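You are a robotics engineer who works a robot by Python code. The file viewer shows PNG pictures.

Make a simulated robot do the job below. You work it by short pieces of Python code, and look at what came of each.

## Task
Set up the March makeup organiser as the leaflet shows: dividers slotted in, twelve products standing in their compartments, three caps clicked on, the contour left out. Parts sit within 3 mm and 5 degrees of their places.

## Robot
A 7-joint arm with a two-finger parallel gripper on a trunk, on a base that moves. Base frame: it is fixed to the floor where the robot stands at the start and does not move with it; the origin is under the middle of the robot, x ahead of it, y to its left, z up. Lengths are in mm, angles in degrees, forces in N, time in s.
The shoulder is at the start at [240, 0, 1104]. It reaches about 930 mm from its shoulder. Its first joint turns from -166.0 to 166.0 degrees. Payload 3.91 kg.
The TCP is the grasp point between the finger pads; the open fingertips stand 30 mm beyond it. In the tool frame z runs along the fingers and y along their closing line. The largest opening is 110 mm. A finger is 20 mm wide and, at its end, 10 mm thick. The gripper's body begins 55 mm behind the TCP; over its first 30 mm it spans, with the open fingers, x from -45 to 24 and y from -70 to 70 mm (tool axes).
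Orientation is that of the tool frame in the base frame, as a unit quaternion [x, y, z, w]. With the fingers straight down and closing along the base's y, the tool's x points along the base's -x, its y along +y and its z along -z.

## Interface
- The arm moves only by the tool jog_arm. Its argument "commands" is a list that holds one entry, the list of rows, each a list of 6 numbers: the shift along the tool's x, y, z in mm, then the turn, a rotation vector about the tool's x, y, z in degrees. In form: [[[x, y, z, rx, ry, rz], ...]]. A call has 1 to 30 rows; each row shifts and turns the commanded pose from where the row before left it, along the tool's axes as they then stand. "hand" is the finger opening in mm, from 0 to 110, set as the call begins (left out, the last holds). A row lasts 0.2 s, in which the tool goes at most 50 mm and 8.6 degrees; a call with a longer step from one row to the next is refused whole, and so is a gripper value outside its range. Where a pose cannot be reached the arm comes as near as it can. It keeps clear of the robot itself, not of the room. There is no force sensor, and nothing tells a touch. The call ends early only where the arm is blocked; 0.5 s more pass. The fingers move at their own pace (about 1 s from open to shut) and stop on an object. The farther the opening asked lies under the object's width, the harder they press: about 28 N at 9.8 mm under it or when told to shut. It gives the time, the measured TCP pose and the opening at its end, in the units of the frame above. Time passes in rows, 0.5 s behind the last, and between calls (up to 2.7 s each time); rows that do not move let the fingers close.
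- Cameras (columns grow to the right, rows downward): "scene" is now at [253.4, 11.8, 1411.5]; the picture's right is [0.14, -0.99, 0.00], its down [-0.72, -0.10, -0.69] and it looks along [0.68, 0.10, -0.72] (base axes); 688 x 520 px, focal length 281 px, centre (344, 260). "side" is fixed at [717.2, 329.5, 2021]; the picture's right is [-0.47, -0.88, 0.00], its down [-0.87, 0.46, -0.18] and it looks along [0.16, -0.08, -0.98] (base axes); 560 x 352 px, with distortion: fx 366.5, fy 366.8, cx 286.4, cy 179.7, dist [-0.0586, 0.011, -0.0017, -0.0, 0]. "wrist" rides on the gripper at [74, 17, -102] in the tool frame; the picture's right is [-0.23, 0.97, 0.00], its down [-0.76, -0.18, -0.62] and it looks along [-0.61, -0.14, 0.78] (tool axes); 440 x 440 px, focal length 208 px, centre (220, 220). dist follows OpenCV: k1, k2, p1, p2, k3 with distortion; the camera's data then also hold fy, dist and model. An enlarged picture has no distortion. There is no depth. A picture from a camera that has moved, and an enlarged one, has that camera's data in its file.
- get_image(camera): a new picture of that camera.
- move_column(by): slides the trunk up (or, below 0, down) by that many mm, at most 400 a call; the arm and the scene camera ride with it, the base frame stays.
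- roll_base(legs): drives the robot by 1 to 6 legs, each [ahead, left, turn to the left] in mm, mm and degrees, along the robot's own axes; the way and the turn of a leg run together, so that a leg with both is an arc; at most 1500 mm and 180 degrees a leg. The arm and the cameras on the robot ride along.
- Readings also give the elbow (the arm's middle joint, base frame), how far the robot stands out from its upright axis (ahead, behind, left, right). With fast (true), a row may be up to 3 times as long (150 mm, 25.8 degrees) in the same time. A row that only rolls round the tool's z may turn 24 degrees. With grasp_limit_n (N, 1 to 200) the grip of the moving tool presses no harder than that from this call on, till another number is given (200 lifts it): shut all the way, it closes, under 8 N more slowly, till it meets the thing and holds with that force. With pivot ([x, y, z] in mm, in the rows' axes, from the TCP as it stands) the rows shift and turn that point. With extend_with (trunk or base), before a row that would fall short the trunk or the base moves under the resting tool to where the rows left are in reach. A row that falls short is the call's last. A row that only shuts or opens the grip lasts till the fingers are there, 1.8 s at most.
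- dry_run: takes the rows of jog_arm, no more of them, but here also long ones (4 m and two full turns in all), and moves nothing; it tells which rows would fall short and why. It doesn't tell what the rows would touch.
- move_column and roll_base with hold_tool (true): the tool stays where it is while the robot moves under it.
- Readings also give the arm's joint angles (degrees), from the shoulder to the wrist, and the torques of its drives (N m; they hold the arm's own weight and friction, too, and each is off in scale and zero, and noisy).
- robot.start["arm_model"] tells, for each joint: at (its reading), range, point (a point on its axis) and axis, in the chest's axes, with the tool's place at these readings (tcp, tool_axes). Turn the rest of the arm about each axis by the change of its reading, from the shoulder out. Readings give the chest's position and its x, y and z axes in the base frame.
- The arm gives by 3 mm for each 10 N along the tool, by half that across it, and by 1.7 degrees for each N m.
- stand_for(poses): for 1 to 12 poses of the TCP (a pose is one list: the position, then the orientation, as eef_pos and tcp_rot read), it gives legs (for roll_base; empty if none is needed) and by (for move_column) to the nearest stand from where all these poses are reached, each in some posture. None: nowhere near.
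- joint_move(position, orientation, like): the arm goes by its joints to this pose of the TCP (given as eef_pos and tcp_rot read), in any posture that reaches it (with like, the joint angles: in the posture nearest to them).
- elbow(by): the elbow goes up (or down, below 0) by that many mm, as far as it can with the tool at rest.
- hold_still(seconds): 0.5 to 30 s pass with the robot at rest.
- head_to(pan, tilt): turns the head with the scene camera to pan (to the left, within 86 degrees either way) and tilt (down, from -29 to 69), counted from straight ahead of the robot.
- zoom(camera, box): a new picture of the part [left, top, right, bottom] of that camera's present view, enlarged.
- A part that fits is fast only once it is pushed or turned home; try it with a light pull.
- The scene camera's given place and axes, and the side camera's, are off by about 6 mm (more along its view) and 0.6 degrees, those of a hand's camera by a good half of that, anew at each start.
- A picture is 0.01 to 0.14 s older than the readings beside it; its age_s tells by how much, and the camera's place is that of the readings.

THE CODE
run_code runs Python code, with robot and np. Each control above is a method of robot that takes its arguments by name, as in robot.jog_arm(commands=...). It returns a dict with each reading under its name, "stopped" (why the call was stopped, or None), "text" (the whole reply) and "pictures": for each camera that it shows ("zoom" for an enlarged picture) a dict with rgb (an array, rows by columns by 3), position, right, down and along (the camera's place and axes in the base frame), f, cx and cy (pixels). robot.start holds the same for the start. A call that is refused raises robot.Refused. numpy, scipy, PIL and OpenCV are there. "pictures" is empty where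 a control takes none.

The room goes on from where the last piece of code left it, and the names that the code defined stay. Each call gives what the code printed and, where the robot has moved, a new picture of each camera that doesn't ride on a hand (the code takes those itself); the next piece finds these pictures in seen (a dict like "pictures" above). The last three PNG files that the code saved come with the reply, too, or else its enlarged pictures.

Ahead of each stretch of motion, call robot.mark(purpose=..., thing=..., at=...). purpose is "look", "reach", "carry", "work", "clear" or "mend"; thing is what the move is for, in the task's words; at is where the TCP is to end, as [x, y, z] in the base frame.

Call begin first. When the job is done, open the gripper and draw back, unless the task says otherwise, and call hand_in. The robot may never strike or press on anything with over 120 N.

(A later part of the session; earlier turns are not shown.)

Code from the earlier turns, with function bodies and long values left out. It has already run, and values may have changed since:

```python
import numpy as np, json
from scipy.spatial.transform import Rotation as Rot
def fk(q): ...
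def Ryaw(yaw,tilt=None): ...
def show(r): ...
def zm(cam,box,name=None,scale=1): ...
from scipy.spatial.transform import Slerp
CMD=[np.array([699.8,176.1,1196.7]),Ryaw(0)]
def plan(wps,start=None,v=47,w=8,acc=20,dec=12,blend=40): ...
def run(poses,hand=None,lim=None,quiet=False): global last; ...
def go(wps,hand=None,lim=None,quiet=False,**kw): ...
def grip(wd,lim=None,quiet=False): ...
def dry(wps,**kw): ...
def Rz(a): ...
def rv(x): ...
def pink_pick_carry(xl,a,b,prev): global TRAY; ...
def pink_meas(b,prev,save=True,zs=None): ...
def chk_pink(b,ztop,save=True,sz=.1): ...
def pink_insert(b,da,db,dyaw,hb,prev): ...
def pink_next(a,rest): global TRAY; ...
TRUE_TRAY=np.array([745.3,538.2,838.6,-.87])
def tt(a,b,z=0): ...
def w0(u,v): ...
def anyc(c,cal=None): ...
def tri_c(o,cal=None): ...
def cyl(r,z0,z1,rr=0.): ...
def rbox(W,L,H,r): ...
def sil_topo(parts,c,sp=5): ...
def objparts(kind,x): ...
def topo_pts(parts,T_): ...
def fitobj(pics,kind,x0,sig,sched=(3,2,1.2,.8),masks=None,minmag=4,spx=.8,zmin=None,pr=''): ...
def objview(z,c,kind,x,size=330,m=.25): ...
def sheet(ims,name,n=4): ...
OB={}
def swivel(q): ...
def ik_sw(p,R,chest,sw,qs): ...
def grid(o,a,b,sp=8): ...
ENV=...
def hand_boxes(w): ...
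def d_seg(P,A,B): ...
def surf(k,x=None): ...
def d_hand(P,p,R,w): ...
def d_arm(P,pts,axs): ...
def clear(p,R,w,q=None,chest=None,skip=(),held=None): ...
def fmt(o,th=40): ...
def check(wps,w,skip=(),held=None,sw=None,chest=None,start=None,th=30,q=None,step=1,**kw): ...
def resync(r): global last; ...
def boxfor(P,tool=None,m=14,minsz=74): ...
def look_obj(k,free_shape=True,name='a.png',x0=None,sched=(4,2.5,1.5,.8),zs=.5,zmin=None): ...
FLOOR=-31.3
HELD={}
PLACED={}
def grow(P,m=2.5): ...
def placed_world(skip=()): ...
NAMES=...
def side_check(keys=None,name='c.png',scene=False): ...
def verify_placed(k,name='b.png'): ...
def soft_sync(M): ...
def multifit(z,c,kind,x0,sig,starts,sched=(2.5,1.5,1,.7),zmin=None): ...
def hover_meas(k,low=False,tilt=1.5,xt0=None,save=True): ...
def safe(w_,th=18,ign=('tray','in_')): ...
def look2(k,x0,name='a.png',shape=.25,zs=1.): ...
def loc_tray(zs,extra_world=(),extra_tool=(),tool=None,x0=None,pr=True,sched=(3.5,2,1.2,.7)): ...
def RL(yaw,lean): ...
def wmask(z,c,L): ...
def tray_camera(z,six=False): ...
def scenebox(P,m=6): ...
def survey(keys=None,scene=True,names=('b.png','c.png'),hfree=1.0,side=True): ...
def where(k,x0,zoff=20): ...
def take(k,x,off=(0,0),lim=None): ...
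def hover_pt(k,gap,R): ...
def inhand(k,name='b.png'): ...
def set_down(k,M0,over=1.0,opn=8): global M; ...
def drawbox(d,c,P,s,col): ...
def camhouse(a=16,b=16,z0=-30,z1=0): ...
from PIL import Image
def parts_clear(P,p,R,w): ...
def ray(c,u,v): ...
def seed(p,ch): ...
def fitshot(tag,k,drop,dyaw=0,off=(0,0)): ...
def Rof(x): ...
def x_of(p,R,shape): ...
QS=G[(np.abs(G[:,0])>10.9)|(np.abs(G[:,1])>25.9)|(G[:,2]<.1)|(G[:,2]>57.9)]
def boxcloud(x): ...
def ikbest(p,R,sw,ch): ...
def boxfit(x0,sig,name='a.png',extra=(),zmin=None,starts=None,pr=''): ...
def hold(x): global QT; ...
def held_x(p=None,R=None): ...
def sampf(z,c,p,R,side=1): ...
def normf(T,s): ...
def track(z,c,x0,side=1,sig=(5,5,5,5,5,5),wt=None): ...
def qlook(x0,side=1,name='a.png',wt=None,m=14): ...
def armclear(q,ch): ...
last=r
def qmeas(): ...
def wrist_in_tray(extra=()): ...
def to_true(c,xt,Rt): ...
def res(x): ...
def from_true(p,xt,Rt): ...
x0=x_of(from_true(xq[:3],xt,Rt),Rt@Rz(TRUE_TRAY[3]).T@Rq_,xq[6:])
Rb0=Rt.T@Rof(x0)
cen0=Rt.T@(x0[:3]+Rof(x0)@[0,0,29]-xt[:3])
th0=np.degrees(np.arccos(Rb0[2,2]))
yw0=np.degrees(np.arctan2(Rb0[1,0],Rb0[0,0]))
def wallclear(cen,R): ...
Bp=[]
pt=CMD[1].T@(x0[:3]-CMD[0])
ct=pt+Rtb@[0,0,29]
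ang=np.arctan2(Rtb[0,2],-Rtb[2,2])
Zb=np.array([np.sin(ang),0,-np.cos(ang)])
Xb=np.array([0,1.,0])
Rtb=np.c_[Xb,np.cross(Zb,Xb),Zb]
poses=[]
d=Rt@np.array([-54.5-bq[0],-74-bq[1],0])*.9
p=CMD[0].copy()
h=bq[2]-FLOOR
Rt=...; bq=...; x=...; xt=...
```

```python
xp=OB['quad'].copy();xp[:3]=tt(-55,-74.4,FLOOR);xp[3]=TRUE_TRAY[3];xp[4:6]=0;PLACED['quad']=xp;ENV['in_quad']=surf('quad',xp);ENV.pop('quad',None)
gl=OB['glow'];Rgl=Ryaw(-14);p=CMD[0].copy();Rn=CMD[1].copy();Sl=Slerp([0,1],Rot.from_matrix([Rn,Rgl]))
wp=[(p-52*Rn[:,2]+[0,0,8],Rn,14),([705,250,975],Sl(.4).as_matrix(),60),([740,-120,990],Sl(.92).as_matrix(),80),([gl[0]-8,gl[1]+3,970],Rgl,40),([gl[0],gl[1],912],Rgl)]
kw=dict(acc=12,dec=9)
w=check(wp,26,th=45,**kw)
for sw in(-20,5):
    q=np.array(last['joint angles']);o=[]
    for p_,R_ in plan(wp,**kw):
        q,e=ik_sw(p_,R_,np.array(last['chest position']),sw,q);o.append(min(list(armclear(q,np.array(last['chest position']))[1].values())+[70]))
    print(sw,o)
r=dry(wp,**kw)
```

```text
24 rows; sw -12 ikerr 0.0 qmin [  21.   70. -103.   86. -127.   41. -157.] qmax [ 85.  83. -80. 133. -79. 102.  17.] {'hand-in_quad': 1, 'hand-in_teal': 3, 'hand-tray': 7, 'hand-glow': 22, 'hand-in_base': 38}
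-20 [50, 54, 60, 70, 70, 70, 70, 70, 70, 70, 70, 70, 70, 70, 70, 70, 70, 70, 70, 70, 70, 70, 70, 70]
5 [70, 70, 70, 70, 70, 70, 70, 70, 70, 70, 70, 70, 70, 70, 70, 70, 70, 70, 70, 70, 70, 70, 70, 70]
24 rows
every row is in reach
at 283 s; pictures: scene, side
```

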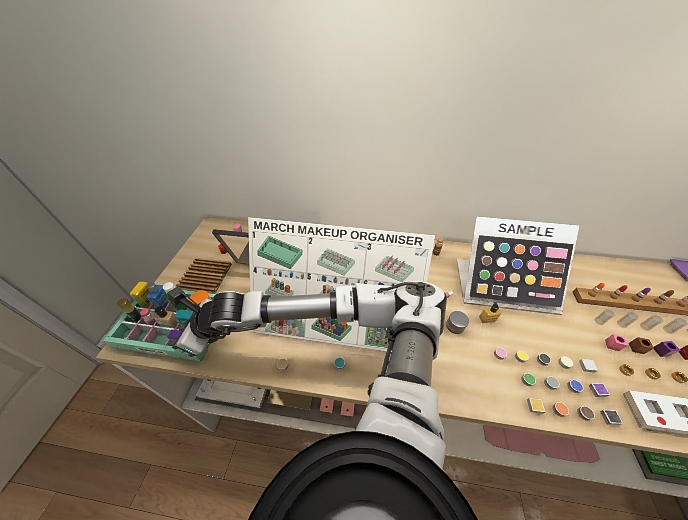

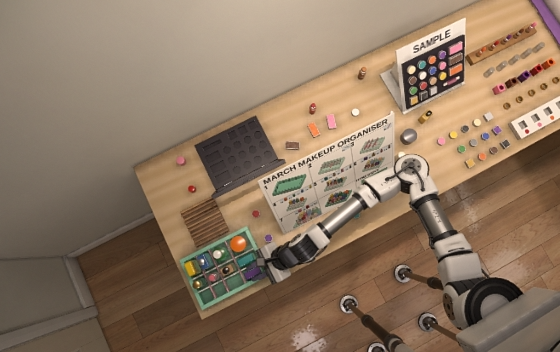

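```python
robot.mark(purpose='reach',thing=NAMES['glow'],at=[873.,-297.,878.])
go(wp,acc=7,dec=9)
print('sw',swivel(np.array(last['joint angles'])))
x=look2('glow',OB['glow'],'a.png',shape=.5)
z=robot.get_image(camera='wrist')['pictures']['wrist'];Image.fromarray(z['rgb']).resize((880,880)).save('b.png')
s=survey(scene=False,names=('c.png',))
```

```text
t 288.9 p [ 875.5 -297.6  912.1] yaw -13.89 tilt [0.03 0.23] w 26.0 stopped None
   q [75.9, 91.5, -98.1, 85.6, -87.8, 82.2, -156.7] elbow [518.4, -322.1, 1166.2] base [155.6, 22.4, -0.4] chest [297.1, 20.1, 1160.3] tq [0.26, 19.17, 8.25, -0.94, 0.02, -0.08, -0.01]
   meas-cmd [ 2.03 -0.93  0.1 ] [0.03 0.23 0.11]
sw 7.002328734571171
glow [ 872.45 -294.38  798.83   15.36    0.      0.     23.48   39.81   42.86    3.74   15.27   60.29] score [103, 103, 102, 34, 26] obj-tool [  -1.02    2.29 -113.17]
side tray [745.41 538.54 838.61  -0.94] 414 0.26
   orange  off by (1.0, -0.1, 0.0) mm, 0.0 deg [22, 22, 22, 22, 21]
   green   off by (-0.9, -1.6, 0.0) mm, 0.0 deg [37, 9, 37, 20, 38]
   blue    off by (1.0, 0.6, 0.0) mm, -0.3 deg [27, 22, 14, 16, 13]
   sun     off by (-0.6, -0.3, 0.0) mm, -0.2 deg [17, 16, 20, 10, 19]
   teal    off by (1.6, 0.2, 0.0) mm, -0.1 deg [19, 19, 18, 19, 18]
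   base    off by (-0.8, 0.2, 0.0) mm, 0.2 deg [20, 15, 18, 17, 15]
   cheek   off by (-0.6, -1.1, 0.0) mm, 0.0 deg [17, 13, 17, 14, 19]
   masc    off by (1.1, 0.3, 0.0) mm, 0.0 deg [14, 15, 2, 13, 13]
   quad    off by (-0.4, -1.7, 0.0) mm, 0.2 deg [16, 12, 17, 17, 18]
at 289 s; pictures: scene, side, a.png, b.png, c.png
```

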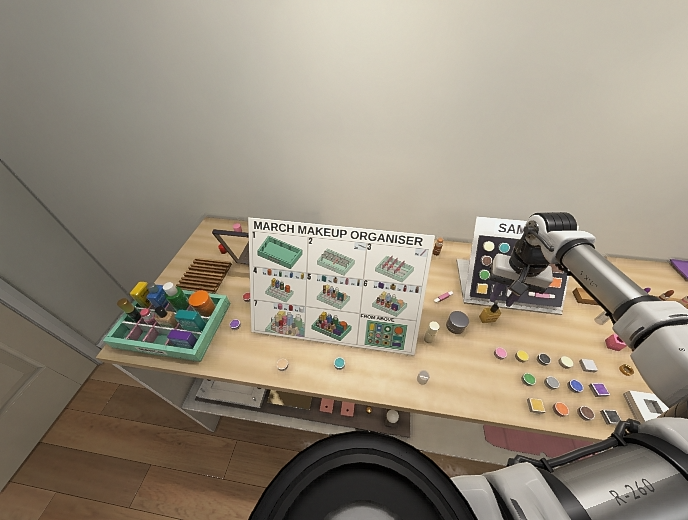

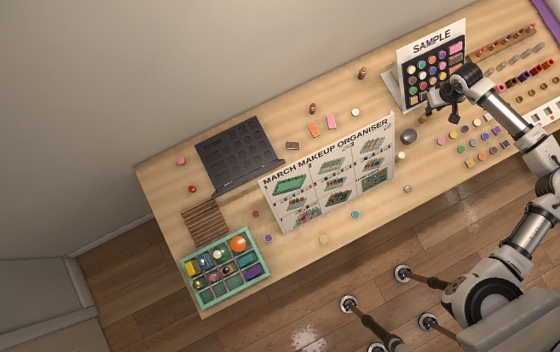

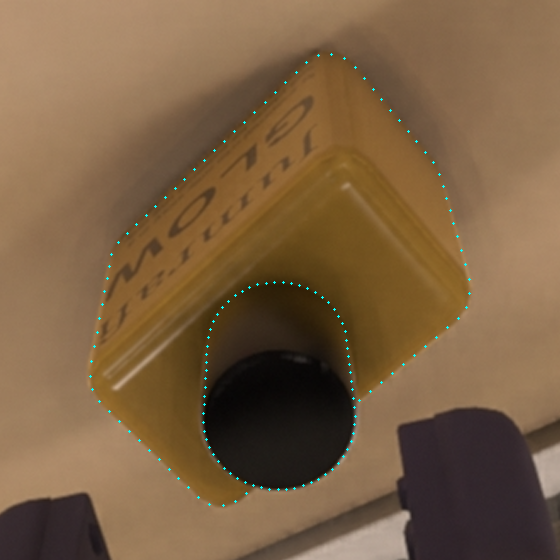

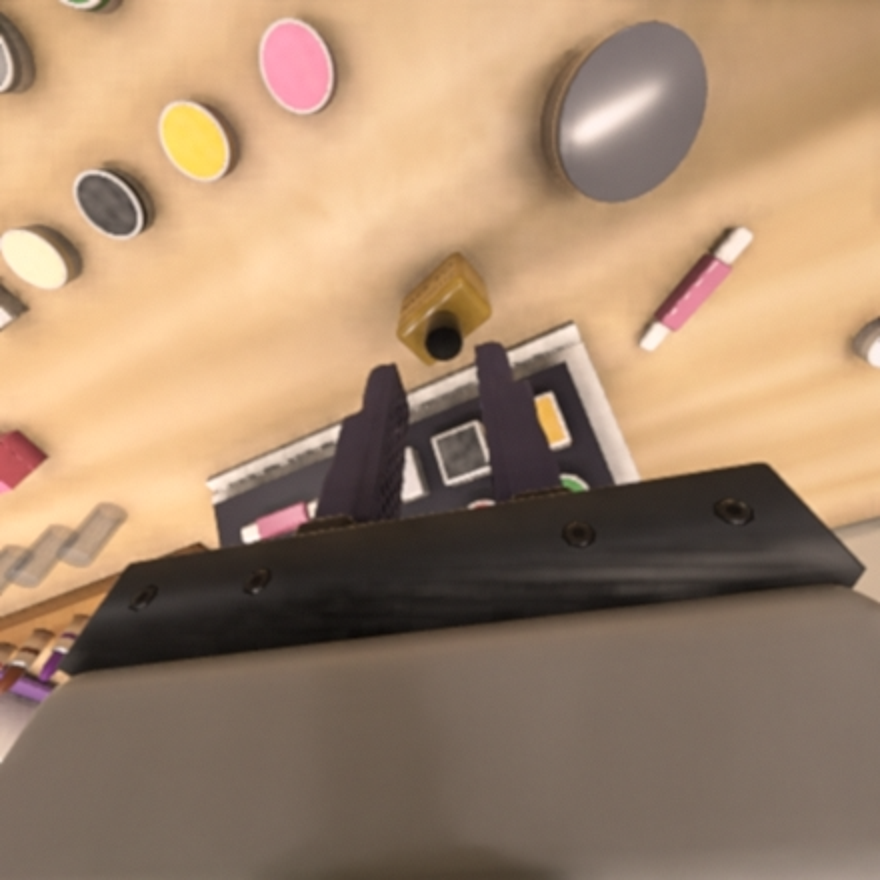

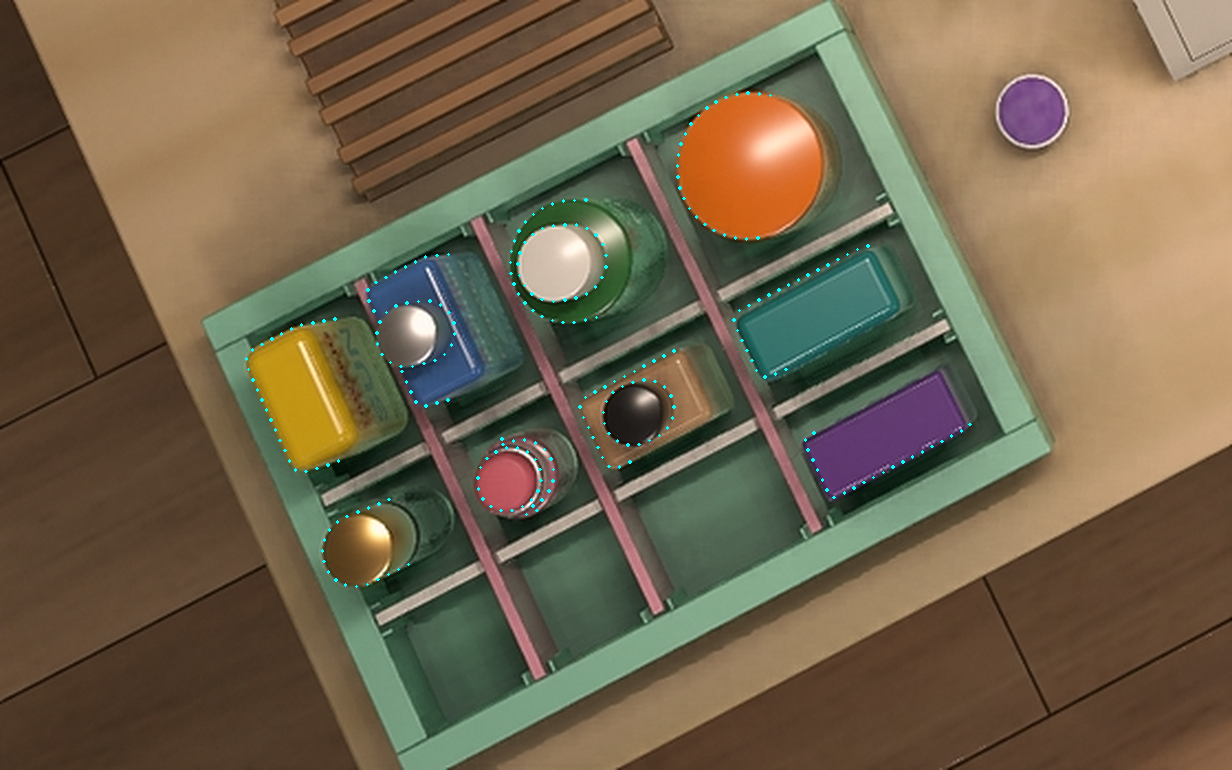

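```python
OB['glow'][6:]=x[6:];OB['glow'][3]=x[3]
go([([x[0],x[1],900],Rgl,6),([x[0],x[1],876.2],Rgl)],v=20,acc=10,dec=6)
x=look2('glow',x,'a.png',shape=0)
take('glow',x);print({k:v for k,v in HELD.items() if k!='cloud'})
y=look2('glow',x,'b.png',shape=0)
Rp=Ryaw(TRUE_TRAY[3]-HELD['dyaw']);hp=hover_pt('glow',14,Rp);p0=CMD[0].copy()
wp=[(p0+[-6,3,75],Rgl,45),([740,-150,985],Ryaw(-18),80),([700,330,985],Rp,70),([hp[0]-6,hp[1]-10,985],Rp,40),(hp,Rp)]
kw=dict(acc=12,dec=9)
w=check(wp,16,held=HELD['cloud'],th=45,**kw)
```

```text
t 290.4 p [ 873.  -295.9  875.4] yaw -13.89 tilt [0.01 0.11] w 26.0 stopped None
   q [75.8, 88.9, -100.7, 85.4, -90.2, 79.4, -156.4] elbow [517.2, -319.4, 1151.2] base [155.6, 22.4, -0.4] chest [297.2, 20.1, 1160.3] tq [0.15, 19.41, 8.03, -0.73, -0.06, -0.14, -0.01]
   meas-cmd [ 0.55 -1.52 -0.8 ] [0.01 0.11 0.11]
glow [ 873.02 -293.64  800.15   16.22    0.      0.     23.48   39.81   42.86    3.74   15.27   60.29] score [61, 61, 61, 61, 60] obj-tool [  0.57   0.74 -76.05]
grip width 14.9
{'k': 'glow', 'off': array([ 0.  ,  0.  , 76.05]), 'dyaw': np.float64(30.216241191766112), 'drop': np.float64(76.19388703813195), 'w': 14.9, 'zvis': np.float64(-76.04777407626398)}
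glow [ 873.42 -293.79  799.65   15.61    0.      0.     23.48   39.81   42.86    3.74   15.27   60.29] score [36, 36, 36, 36, 36] obj-tool [  0.4   -0.15 -76.55]
26 rows; sw 7 ikerr 0.0 qmin [ -19.   90. -100.   82.  -90.   80. -156.] qmax [ 88.  99. -88. 137. -83.  87. -44.] {'held-tray': 16, 'held-in_quad': 18, 'held-in_base': 19, 'hand-in_base': 20, 'held-in_teal': 31, 'held-sample': 33, 'held-in_cheek': 35, 'hand-in_quad': 39, 'held-cream': 41, 'hand-in_teal': 43, 'held-leaflet': 43, 'held-grey': 44}
at 292 s; pictures: scene, side, a.png, b.png
```

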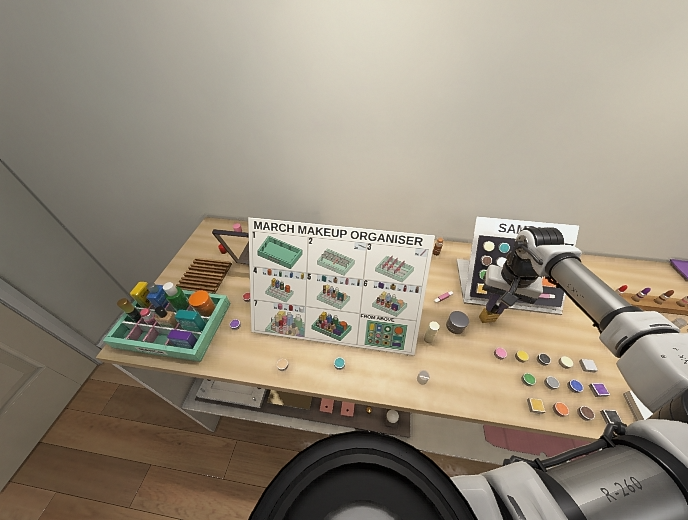

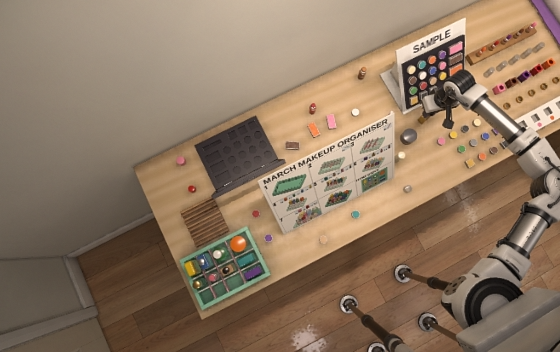

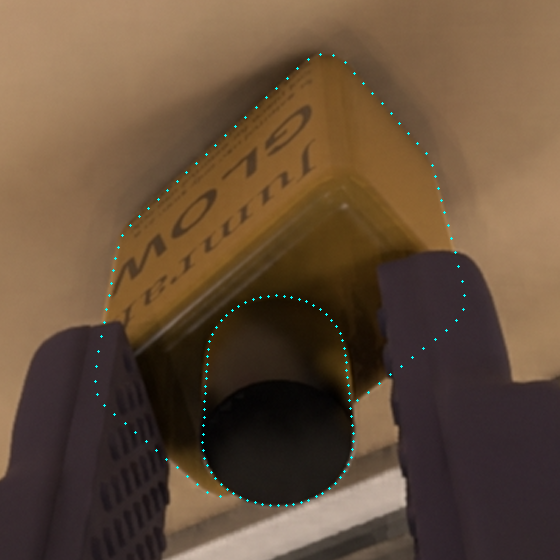

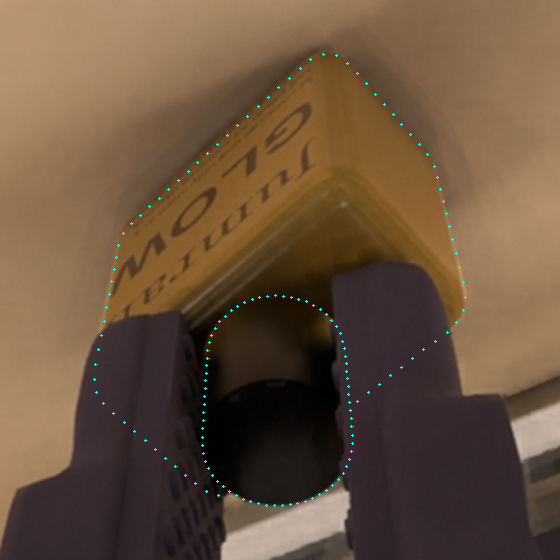

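```python
HELD['dyaw']=29.8;Rp=Ryaw(TRUE_TRAY[3]-HELD['dyaw']);hp=hover_pt('glow',14,Rp)
wp=[(p0+[-6,3,75],Rgl,45),([740,-150,985],Ryaw(-18),80),([700,330,985],Rp,70),([hp[0]-4,hp[1]-10,985],Rp,40),(hp,Rp)]
robot.mark(purpose='carry',thing=NAMES['glow'],at=[float(v) for v in (hp+[0,0,FLOOR-14]).round()])
go(wp,**kw)
assert last['gripper_width']>13
M=hover_meas('glow')
```

```text
t 297.1 p [690.3 529.9 927.9] yaw -30.49 tilt [-0.19  0.17] w 14.9 stopped None
   q [-20.0, 96.0, -101.4, 82.6, -82.3, 79.7, -48.3] elbow [722.6, 172.8, 1193.2] base [155.6, 22.4, -0.4] chest [297.9, 21.8, 1163.5] tq [0.27, 20.19, 8.35, -1.52, -0.04, -0.1, 0.02]
   meas-cmd [-0.88 -1.12 -0.89] [-0.19  0.17  0.18]
held [ -0.14  -0.11 -76.7 ] [-1.45  0.12  0.89] score 47 slip -0.6
tray seen [748.28 539.68 839.88  -0.65  -0.16  -0.94] n 287 med 0.35 inl 0.93 vs reading [2.28 0.58 0.56]
bottom in tray [-57.05  -9.85  12.28] mid [-56.7  -10.1   31.49] target (-54, -8) yaw err -0.51 bottom by pick 12.07 width 14.9
at 297 s; pictures: scene, side, a.png
```

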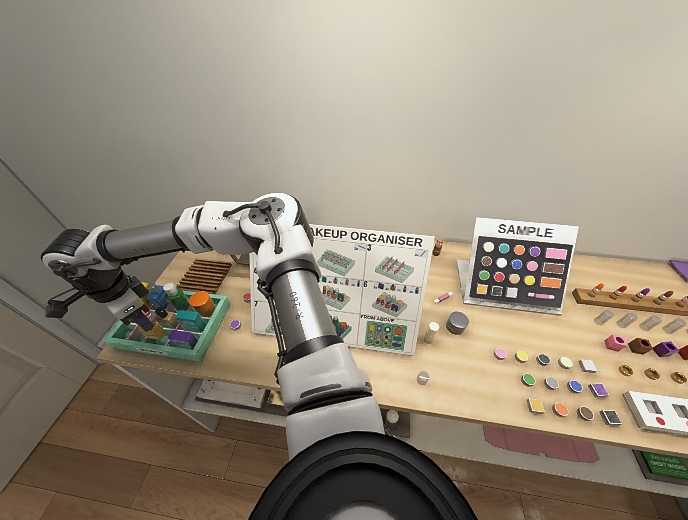

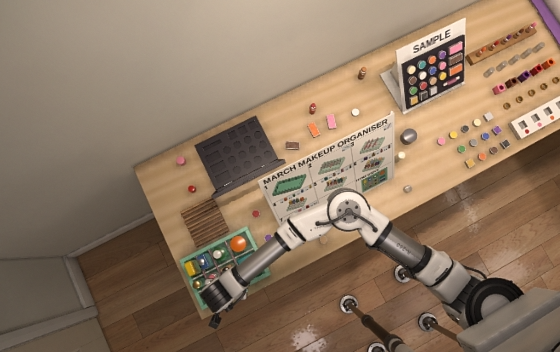

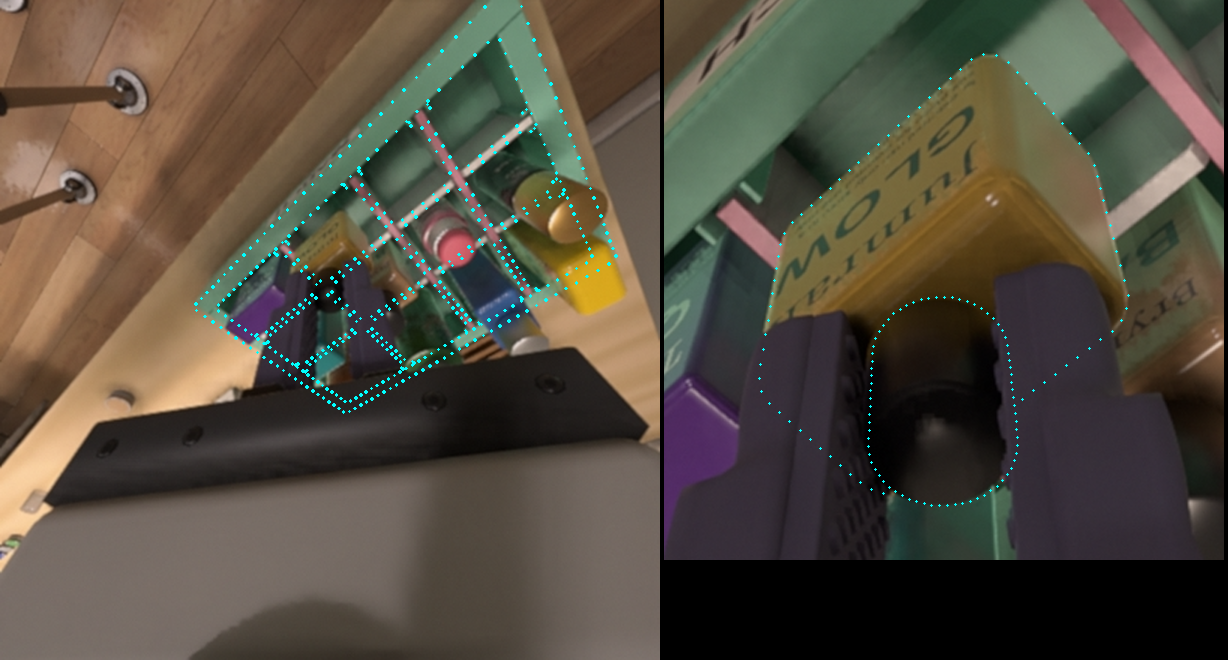

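```python
M['mid'][:2]=[-55.9,-9.7]
ok=set_down('glow',M,over=0.8,opn=8);print(ok);show(last)
z=robot.get_image(camera='wrist')['pictures']['wrist'];Image.fromarray(z['rgb']).resize((880,880)).save('b.png')
```

```text
held [ -0.09  -0.12 -76.82] [-0.94  0.11  0.89] score 16 slip -0.1
tray seen [745.88 539.07 838.42   0.01  -0.3   -0.92] n 264 med 0.32 inl 0.91 vs reading [ 0.64 -0.04 -0.99]
bottom in tray [-53.17  -7.62 -25.14] mid [-52.77  -7.64  -5.9 ] target (-54, -8) yaw err -0.01 bottom by pick -25.57 width 14.9
held back by 2.9 tq [-0.58, 19.42, 7.38, -1.79, 0.0, -0.02, 0.01]
tray seen [746.21 538.44 838.14  -0.13  -0.83  -1.02] n 247 med 0.36 inl 0.91 vs reading [ 1.85 -0.94  1.08]
obj-tool [  0.37  -0.14 -76.25] yaw 0.09780799329039169 in tray [-54.33  -7.31 -30.55] [14, 10, 8, 8, 8]
True
t 300.1 p [691.  532.3 882.8] yaw -30.13 tilt [-0.16  0.28] w 22.6 stopped None
   q [-21.1, 92.3, -104.2, 80.5, -85.1, 76.5, -49.3] elbow [721.3, 180.1, 1170.1] base [155.6, 22.4, -0.4] chest [297.8, 21.7, 1163.5] tq [-0.2, 19.78, 7.84, -1.89, 0.03, -0.07, -0.09]
at 300 s; pictures: scene, side, a.png, b.png
```

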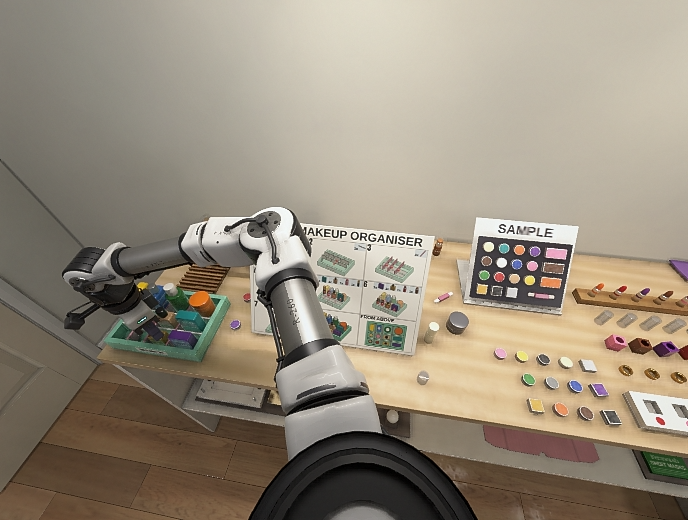

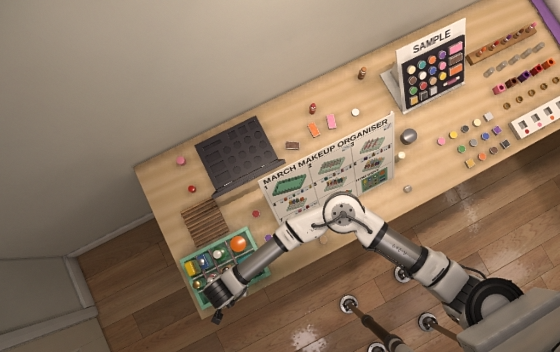

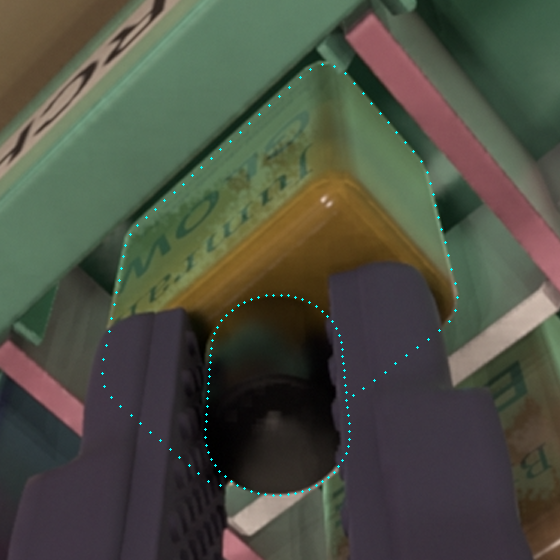

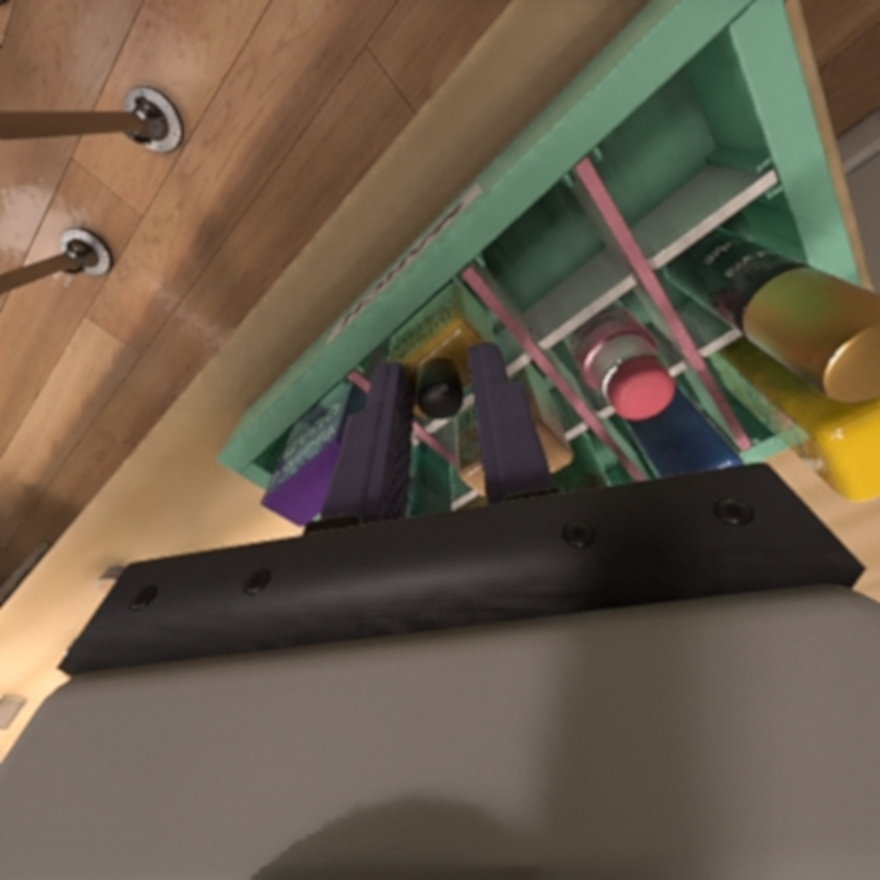

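```python
def ac(q,ch,keys=('leaflet','sample','wall','lid')):
    _,_,pts,axs=fk(q);pts=pts+ch;return {k:round(float(d_arm(ENV[k],pts,axs).min())) for k in keys}
for bx,by in ((155,22),(245,20),(245,0),(245,-15),(245,45)):
    chh=np.array([bx+139,by-2,1161.])
    for name,p_,R_ in (('red',[1080,36.7,869],Ryaw(-10)),('brown',[1112.5,-180.6,874],Ryaw(-15)),('brownP',tt(-54,88,110),Ryaw(0))):
        o=[]
        for sw in (0,10,20,30):
            q=ikbest(p_,R_,sw,chh);o.append('X' if q is None else '%d: q4 %d q7 %d %s'%(sw,q[3],q[6],list(ac(q,chh).values())[:3]))
        print(bx,by,name,o,fmt(clear(p_,R_,36,skip=(name,)),40))
```

```text
155 22 red ['0: q4 45 q7 -145 [-22, 230, 53]', '10: q4 45 q7 -145 [-12, 230, 53]', '20: q4 45 q7 -146 [-2, 231, 54]', '30: q4 45 q7 -148 [7, 231, 54]'] {}
155 22 brown ['X', 'X', 'X', 'X'] {'hand-sample': 7, 'hand-wall': 23}
155 22 brownP ['0: q4 52 q7 -89 [177, 591, 457]', '10: q4 52 q7 -90 [190, 602, 458]', '20: q4 52 q7 -91 [205, 615, 458]', '30: q4 52 q7 -92 [222, 622, 457]'] {'hand-in_masc': 34}
245 20 red ['0: q4 78 q7 -128 [-18, 197, 48]', '10: q4 78 q7 -128 [3, 205, 48]', '20: q4 78 q7 -129 [23, 214, 48]', '30: q4 78 q7 -131 [40, 222, 48]'] {}
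245 20 brown ['0: q4 57 q7 -153 [58, 63, 24]', '10: q4 57 q7 -153 [63, 63, 25]', '20: q4 57 q7 -154 [67, 63, 25]', '30: q4 57 q7 -155 [71, 62, 26]'] {'hand-sample': 7, 'hand-wall': 23}
245 20 brownP ['0: q4 65 q7 -76 [103, 549, 374]', '10: q4 65 q7 -76 [121, 555, 376]', '20: q4 65 q7 -77 [144, 560, 383]', '30: q4 65 q7 -79 [171, 564, 395]'] {'hand-in_masc': 34}
245 0 red ['0: q4 78 q7 -126 [-17, 191, 48]', '10: q4 78 q7 -126 [4, 200, 48]', '20: q4 78 q7 -127 [24, 210, 48]', '30: q4 78 q7 -129 [41, 220, 48]'] {}
245 0 brown ['0: q4 60 q7 -150 [67, 63, 23]', '10: q4 60 q7 -150 [72, 64, 23]', '20: q4 60 q7 -151 [76, 64, 23]', '30: q4 60 q7 -153 [79, 63, 24]'] {'hand-sample': 7, 'hand-wall': 23}
245 0 brownP ['0: q4 58 q7 -79 [118, 545, 392]', '10: q4 58 q7 -79 [133, 549, 394]', '20: q4 58 q7 -80 [153, 553, 400]', '30: q4 58 q7 -82 [175, 555, 410]'] {'hand-in_masc': 34}
245 -15 red ['0: q4 77 q7 -125 [-15, 187, 48]', '10: q4 77 q7 -125 [5, 196, 48]', '20: q4 77 q7 -126 [25, 208, 48]', '30: q4 77 q7 -127 [42, 217, 48]'] {}
245 -15 brown ['0: q4 61 q7 -148 [74, 62, 22]', '10: q4 61 q7 -148 [78, 65, 22]', '20: q4 61 q7 -149 [82, 65, 22]', '30: q4 61 q7 -151 [85, 64, 23]'] {'hand-sample': 7, 'hand-wall': 23}
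245 -15 brownP ['0: q4 52 q7 -81 [133, 542, 409]', '10: q4 52 q7 -82 [145, 545, 410]', '20: q4 52 q7 -83 [162, 548, 416]', '30: q4 52 q7 -84 [181, 550, 425]'] {'hand-in_masc': 34}
245 45 red ['0: q4 78 q7 -131 [-19, 204, 48]', '10: q4 78 q7 -130 [2, 211, 48]', '20: q4 78 q7 -131 [21, 218, 49]', '30: q4 78 q7 -133 [38, 226, 49]'] {}
245 45 brown ['0: q4 54 q7 -157 [45, 62, 27]', '10: q4 54 q7 -157 [51, 62, 27]', '20: q4 54 q7 -158 [56, 62, 28]', '30: q4 54 q7 -159 [60, 61, 29]'] {'hand-sample': 7, 'hand-wall': 23}
245 45 brownP ['0: q4 73 q7 -73 [86, 546, 355]', '10: q4 73 q7 -73 [109, 561, 357]', '20: q4 73 q7 -74 [137, 570, 365]', '30: q4 73 q7 -76 [167, 575, 378]'] {'hand-in_masc': 34}
at 300 s; pictures: none, as the robot has not moved
```

```python
chh=np.array([245+139,-2,1161.])
for yw in (0,-5,-10,-25,-45,-60,-75,-90):
    R_=Ryaw(yw);p_=[1112.3,-180.6,874];q=ikbest(p_,R_,5,chh);print(yw,round(q[6]),fmt(clear(p_,R_,36,q,chh,skip=('brown',)),45),parts_clear(ENV['sample'],np.array(p_),R_,36))
p0=CMD[0].copy();Rn=CMD[1].copy()
w1=[(p0+[0,0,70],Rn,40),([740,490,1070],Ryaw(-26),40),([800,455,1095],Ryaw(-22))]
w=check(w1,23,skip=('in_glow',),th=45)
st=[np.array([890,435,1095.]),Ryaw(-22)];q=ikbest(st[0],st[1],8,chh)
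rd=OB['red'];Rr=Ryaw(-8)
w2=[([1010,340,1095],Ryaw(-16),60),([rd[0],rd[1]+25,1085],Rr,70),([rd[0],rd[1],975],Rr)]
for sw in (0,10): w=check(w2,34,start=st,chest=chh,q=q,sw=sw,th=60)
```

```text
0 -166 {'hand-sample': 9, 'arm-wall': 23, 'hand-wall': 28} [ 9. 66. 55. 65. 53. 97. 98. 53. 55. 29.]
-5 -161 {'hand-sample': 6, 'arm-wall': 23, 'hand-wall': 26} [ 6. 63. 61. 68. 52. 98. 99. 53. 54. 29.]
-10 -156 {'hand-sample': 6, 'arm-wall': 23, 'hand-wall': 25} [  6.  60.  66.  71.  52.  99. 101.  53.  53.  29.]
-25 -141 {'hand-sample': 9, 'hand-wall': 22, 'arm-wall': 23} [  9.  51.  81.  78.  51. 101. 103.  55.  54.  29.]
-45 -121 {'hand-sample': 6, 'hand-wall': 14, 'arm-wall': 23} [  6.  41. 100.  86.  52.  97. 101.  53.  53.  29.]
-60 -106 {'hand-wall': 9, 'hand-sample': 10, 'arm-wall': 23} [ 10.  33. 110.  92.  51.  93.  98.  55.  55.  29.]
-75 -91 {'hand-wall': 8, 'hand-sample': 22, 'arm-wall': 23} [ 22.  22. 118.  95.  54.  89.  94.  60.  60.  29.]
-90 -76 {'hand-wall': 12, 'hand-sample': 17, 'arm-wall': 23} [ 37.  17. 124.  98.  59.  84.  90.  66.  65.  29.]
9 rows; sw 12 ikerr 0.0 qmin [ -21.   93. -104.   77.  -85.   77.  -73.] qmax [ -7. 108. -91.  83. -72.  93. -49.] {'hand-in_base': 12, 'hand-in_quad': 17, 'hand-tray': 25, 'hand-in_cheek': 32, 'hand-in_teal': 39}
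15 rows; sw 0 ikerr 0.0 qmin [  -8.   91.  -89.   69.  -89.   91. -128.] qmax [ 36. 100. -82.  80. -82. 100. -74.] {'arm-wall': 47, 'hand-leaflet': 49, 'arm-leaflet': 54}
15 rows; sw 10 ikerr 0.0 qmin [  -7.   98.  -97.   69.  -81.   85. -129.] qmax [ 36. 106. -90.  80. -74.  95. -75.] {'arm-wall': 47, 'hand-leaflet': 49}
at 300 s; pictures: none, as the robot has not moved
```

```python
go(w1,acc=14,dec=12,quiet=True)
robot.mark(purpose='reach',thing=NAMES['red'],at=[1080.,37.,869.])
d=Rz(-last['robot x, y, heading'][2])[:2,:2]@(np.array([245,0])-last['robot x, y, heading'][:2])
r=robot.roll_base(legs=[[float(d[0]),float(d[1]),0.]]);print(r['stopped']);resync(r)
w=check(w2,34,th=60);w=check(w2,34,th=60,sw=0);assert safe(w,25)
go(w2,hand=33,acc=16,dec=10)
qn=np.array(last['joint angles']);print('sw',swivel(qn),ac(qn,np.array(last['chest position'])))
x=look2('red',OB['red'],'a.png',shape=.15)
z=robot.get_image(camera='wrist')['pictures']['wrist'];Image.fromarray(z['rgb']).resize((880,880)).save('b.png')
s=survey(['quad','glow','base','cheek'],scene=False,names=('c.png',))
```

```text
None
t 304.0 p [ 884.9  432.  1095. ] yaw -21.90 tilt [ 0.22 -0.04] w 22.6 stopped None
   q [-7.5, 106.9, -90.0, 77.4, -73.5, 93.4, -72.9] elbow [821.8, 75.2, 1267.8] base [246.6, -4.8, -0.4] chest [384.5, -1.6, 1162.7] tq [-0.17, 19.29, 7.61, -2.96, 0.01, 0.03, -0.05]
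   resync [ 885.46  432.33 1095.  ] -21.888139039640823 cam-eef [1.86 1.11 0.  ]
15 rows; sw 11 ikerr 0.0 qmin [  -6.   98.  -97.   70.  -81.   84. -129.] qmax [ 36. 107. -90.  80. -73.  94. -74.] {'hand-leaflet': 47, 'arm-wall': 47}
15 rows; sw 0 ikerr 0.0 qmin [  -7.   91.  -89.   70.  -89.   91. -128.] qmax [ 36. 100. -82.  80. -82. 100. -73.] {'hand-leaflet': 47, 'arm-wall': 47, 'arm-leaflet': 55}
t 307.4 p [1082.6   36.   975.7] yaw -8.26 tilt [ 0.23 -0.02] w 32.9 stopped None
   q [35.7, 95.0, -93.4, 79.2, -84.4, 87.5, -128.8] elbow [796.4, -186.1, 1191.0] base [247.0, -4.9, -0.4] chest [384.5, -1.7, 1162.8] tq [0.22, 20.15, 7.87, -1.41, -0.02, -0.05, -0.03]
   meas-cmd [ 2.46 -0.69  0.7 ] [ 0.23 -0.02 -0.26]
sw 5.829648326229922 {'leaflet': 68, 'sample': 241, 'wall': 45, 'lid': 246}
red [1076.66   36.42  798.61    0.      0.      0.     22.21   33.38   18.05   51.21   14.67   60.54] score [125, 29, 25, 24, 22] obj-tool [  -3.48   -0.27 -176.39]
side tray [745.4  538.53 838.61  -0.94] 409 0.27
   quad    off by (-0.4, -1.6, 0.0) mm, 0.3 deg [17, 6, 16, 16, 18]
   glow    off by (-0.2, 0.5, 0.0) mm, -0.1 deg [21, 14, 10, 18, 13]
   base    off by (-0.9, 0.2, 0.0) mm, 0.4 deg [24, 20, 20, 12, 16]
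   cheek   off by (-0.7, -1.2, 0.0) mm, 0.0 deg [15, 13, 16, 14, 19]
at 307 s; pictures: scene, side, a.png, b.png, c.png
```

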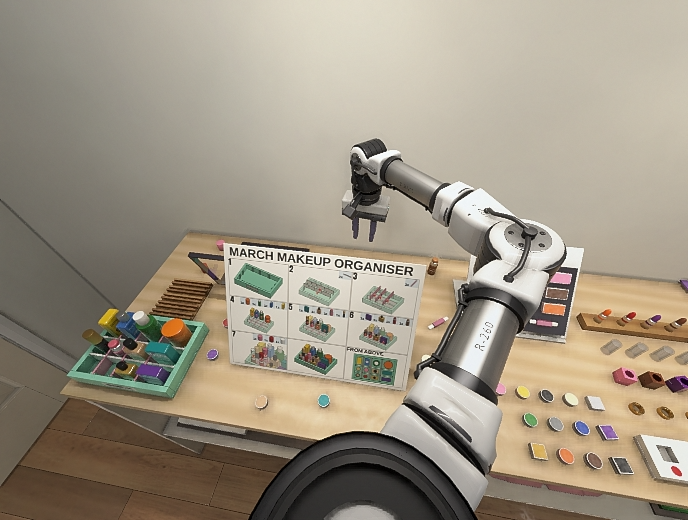

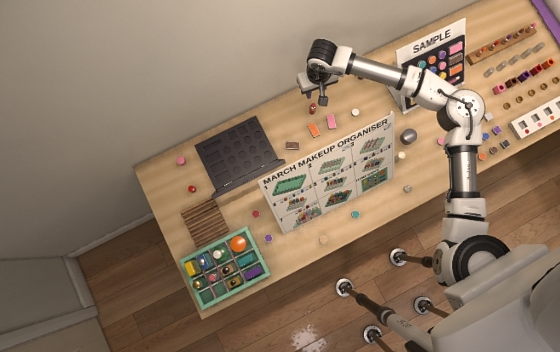

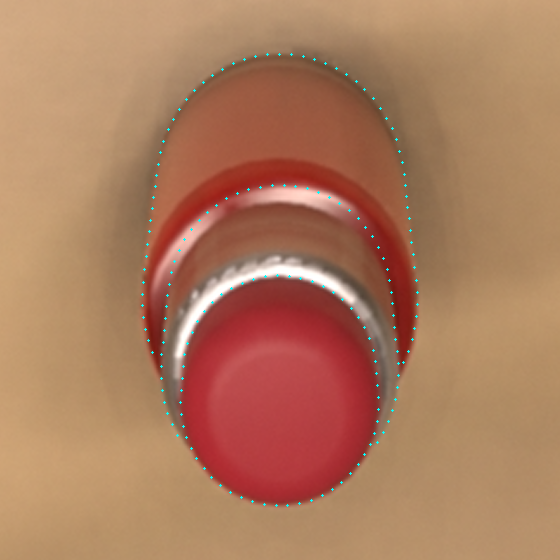

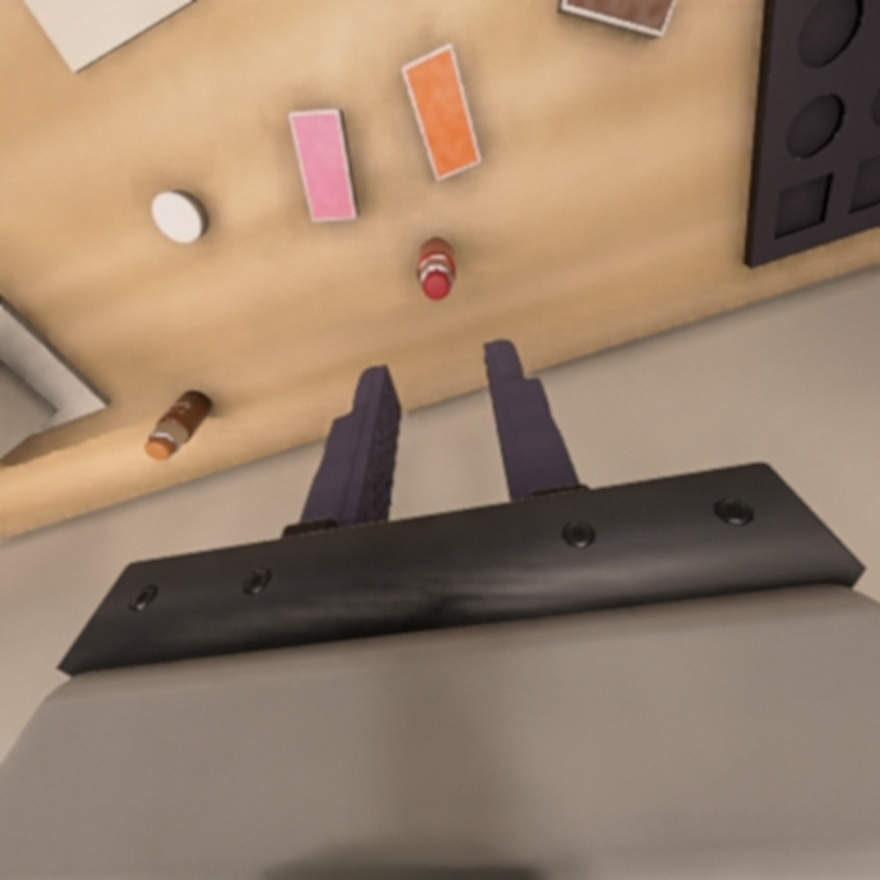

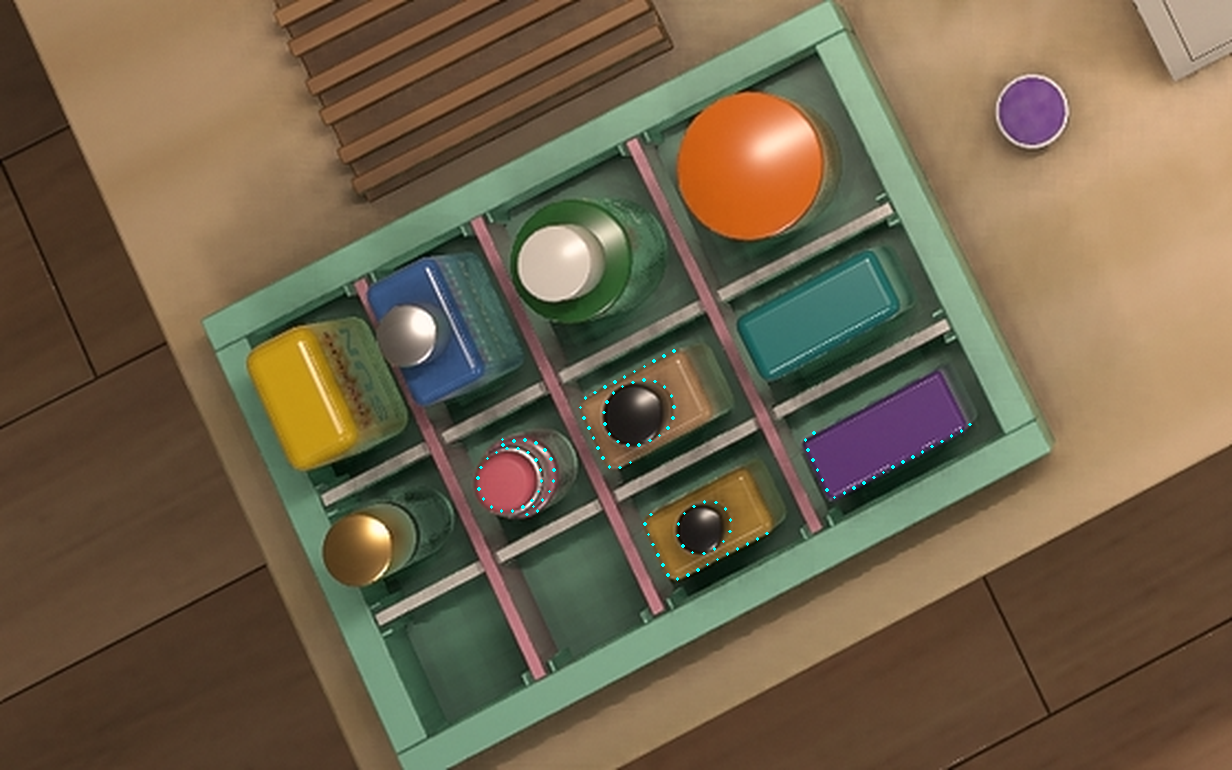

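```python
OB['red'][6:]=x[6:]
r=robot.elbow(by=105);last=r;show(r);qn=np.array(last['joint angles']);print('sw',swivel(qn),np.array(r['eef_pos'])-CMD[0])
x=look2('red',x,None,shape=0)
wp=[([x[0],x[1],930],Rr,10),([x[0],x[1],868],Rr)];kw=dict(v=35,acc=14,dec=8)
w=check(wp,33,skip=('red',),th=60,**kw);w=check(wp,33,skip=('red',),th=60,sw=swivel(qn)-12,**kw);assert safe(w,15)
go(wp,**kw)
qn=np.array(last['joint angles']);print('sw',swivel(qn),ac(qn,np.array(last['chest position'])))
x=look2('red',x,'a.png',shape=0)
```

```text
t 308.8 p [1082.6   36.3  975.5] yaw -8.26 tilt [ 0.23 -0.02] w 32.9 stopped None
   q [30.1, 113.7, -118.9, 79.2, -59.0, 68.8, -135.0] elbow [789.1, -145.1, 1295.6] base [247.0, -5.0, -0.4] chest [385.1, -1.5, 1164.2] tq [-0.15, 19.84, 6.4, -5.38, -0.08, 0.08, -0.01]
sw 36.711351704203715 [ 2.46 -0.39  0.5 ]
red [1076.98   36.21  799.24    0.      0.      0.     22.21   33.38   18.05   51.21   14.67   60.54] score [123, 123, 123, 123, 123] obj-tool [  -3.16   -0.48 -175.76]
7 rows; sw 37 ikerr 0.0 qmin [  28.  105. -125.   79.  -66.   60. -134.] qmax [  31.  113. -119.   81.  -60.   68. -132.] {'arm-wall': 49, 'arm-leaflet': 51}
7 rows; sw 25 ikerr 0.0 qmin [  32.   98. -115.   79.  -76.   68. -131.] qmax [  34.  106. -109.   81.  -70.   75. -130.] {'arm-leaflet': 32, 'arm-wall': 48}
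t 310.4 p [1077.    35.1  867.8] yaw -8.26 tilt [ 0.23 -0.02] w 32.9 stopped None
   q [30.3, 101.6, -119.4, 79.0, -71.1, 64.2, -130.7] elbow [807.3, -156.5, 1218.8] base [247.0, -4.9, -0.4] chest [385.1, -1.7, 1163.7] tq [-0.16, 21.17, 6.41, -3.28, -0.03, -0.17, 0.02]
   meas-cmd [ 0.02 -1.11 -0.2 ] [ 0.23 -0.02 -0.26]
sw 30.340309164867215 {'leaflet': 42, 'sample': 221, 'wall': 51, 'lid': 191}
red [1079.43   36.97  799.98    0.      0.      0.     22.21   33.38   18.05   51.21   14.67   60.54] score [98, 98, 97, 97, 97] obj-tool [  2.45   0.76 -68.02]
at 310 s; pictures: scene, side, a.png
```

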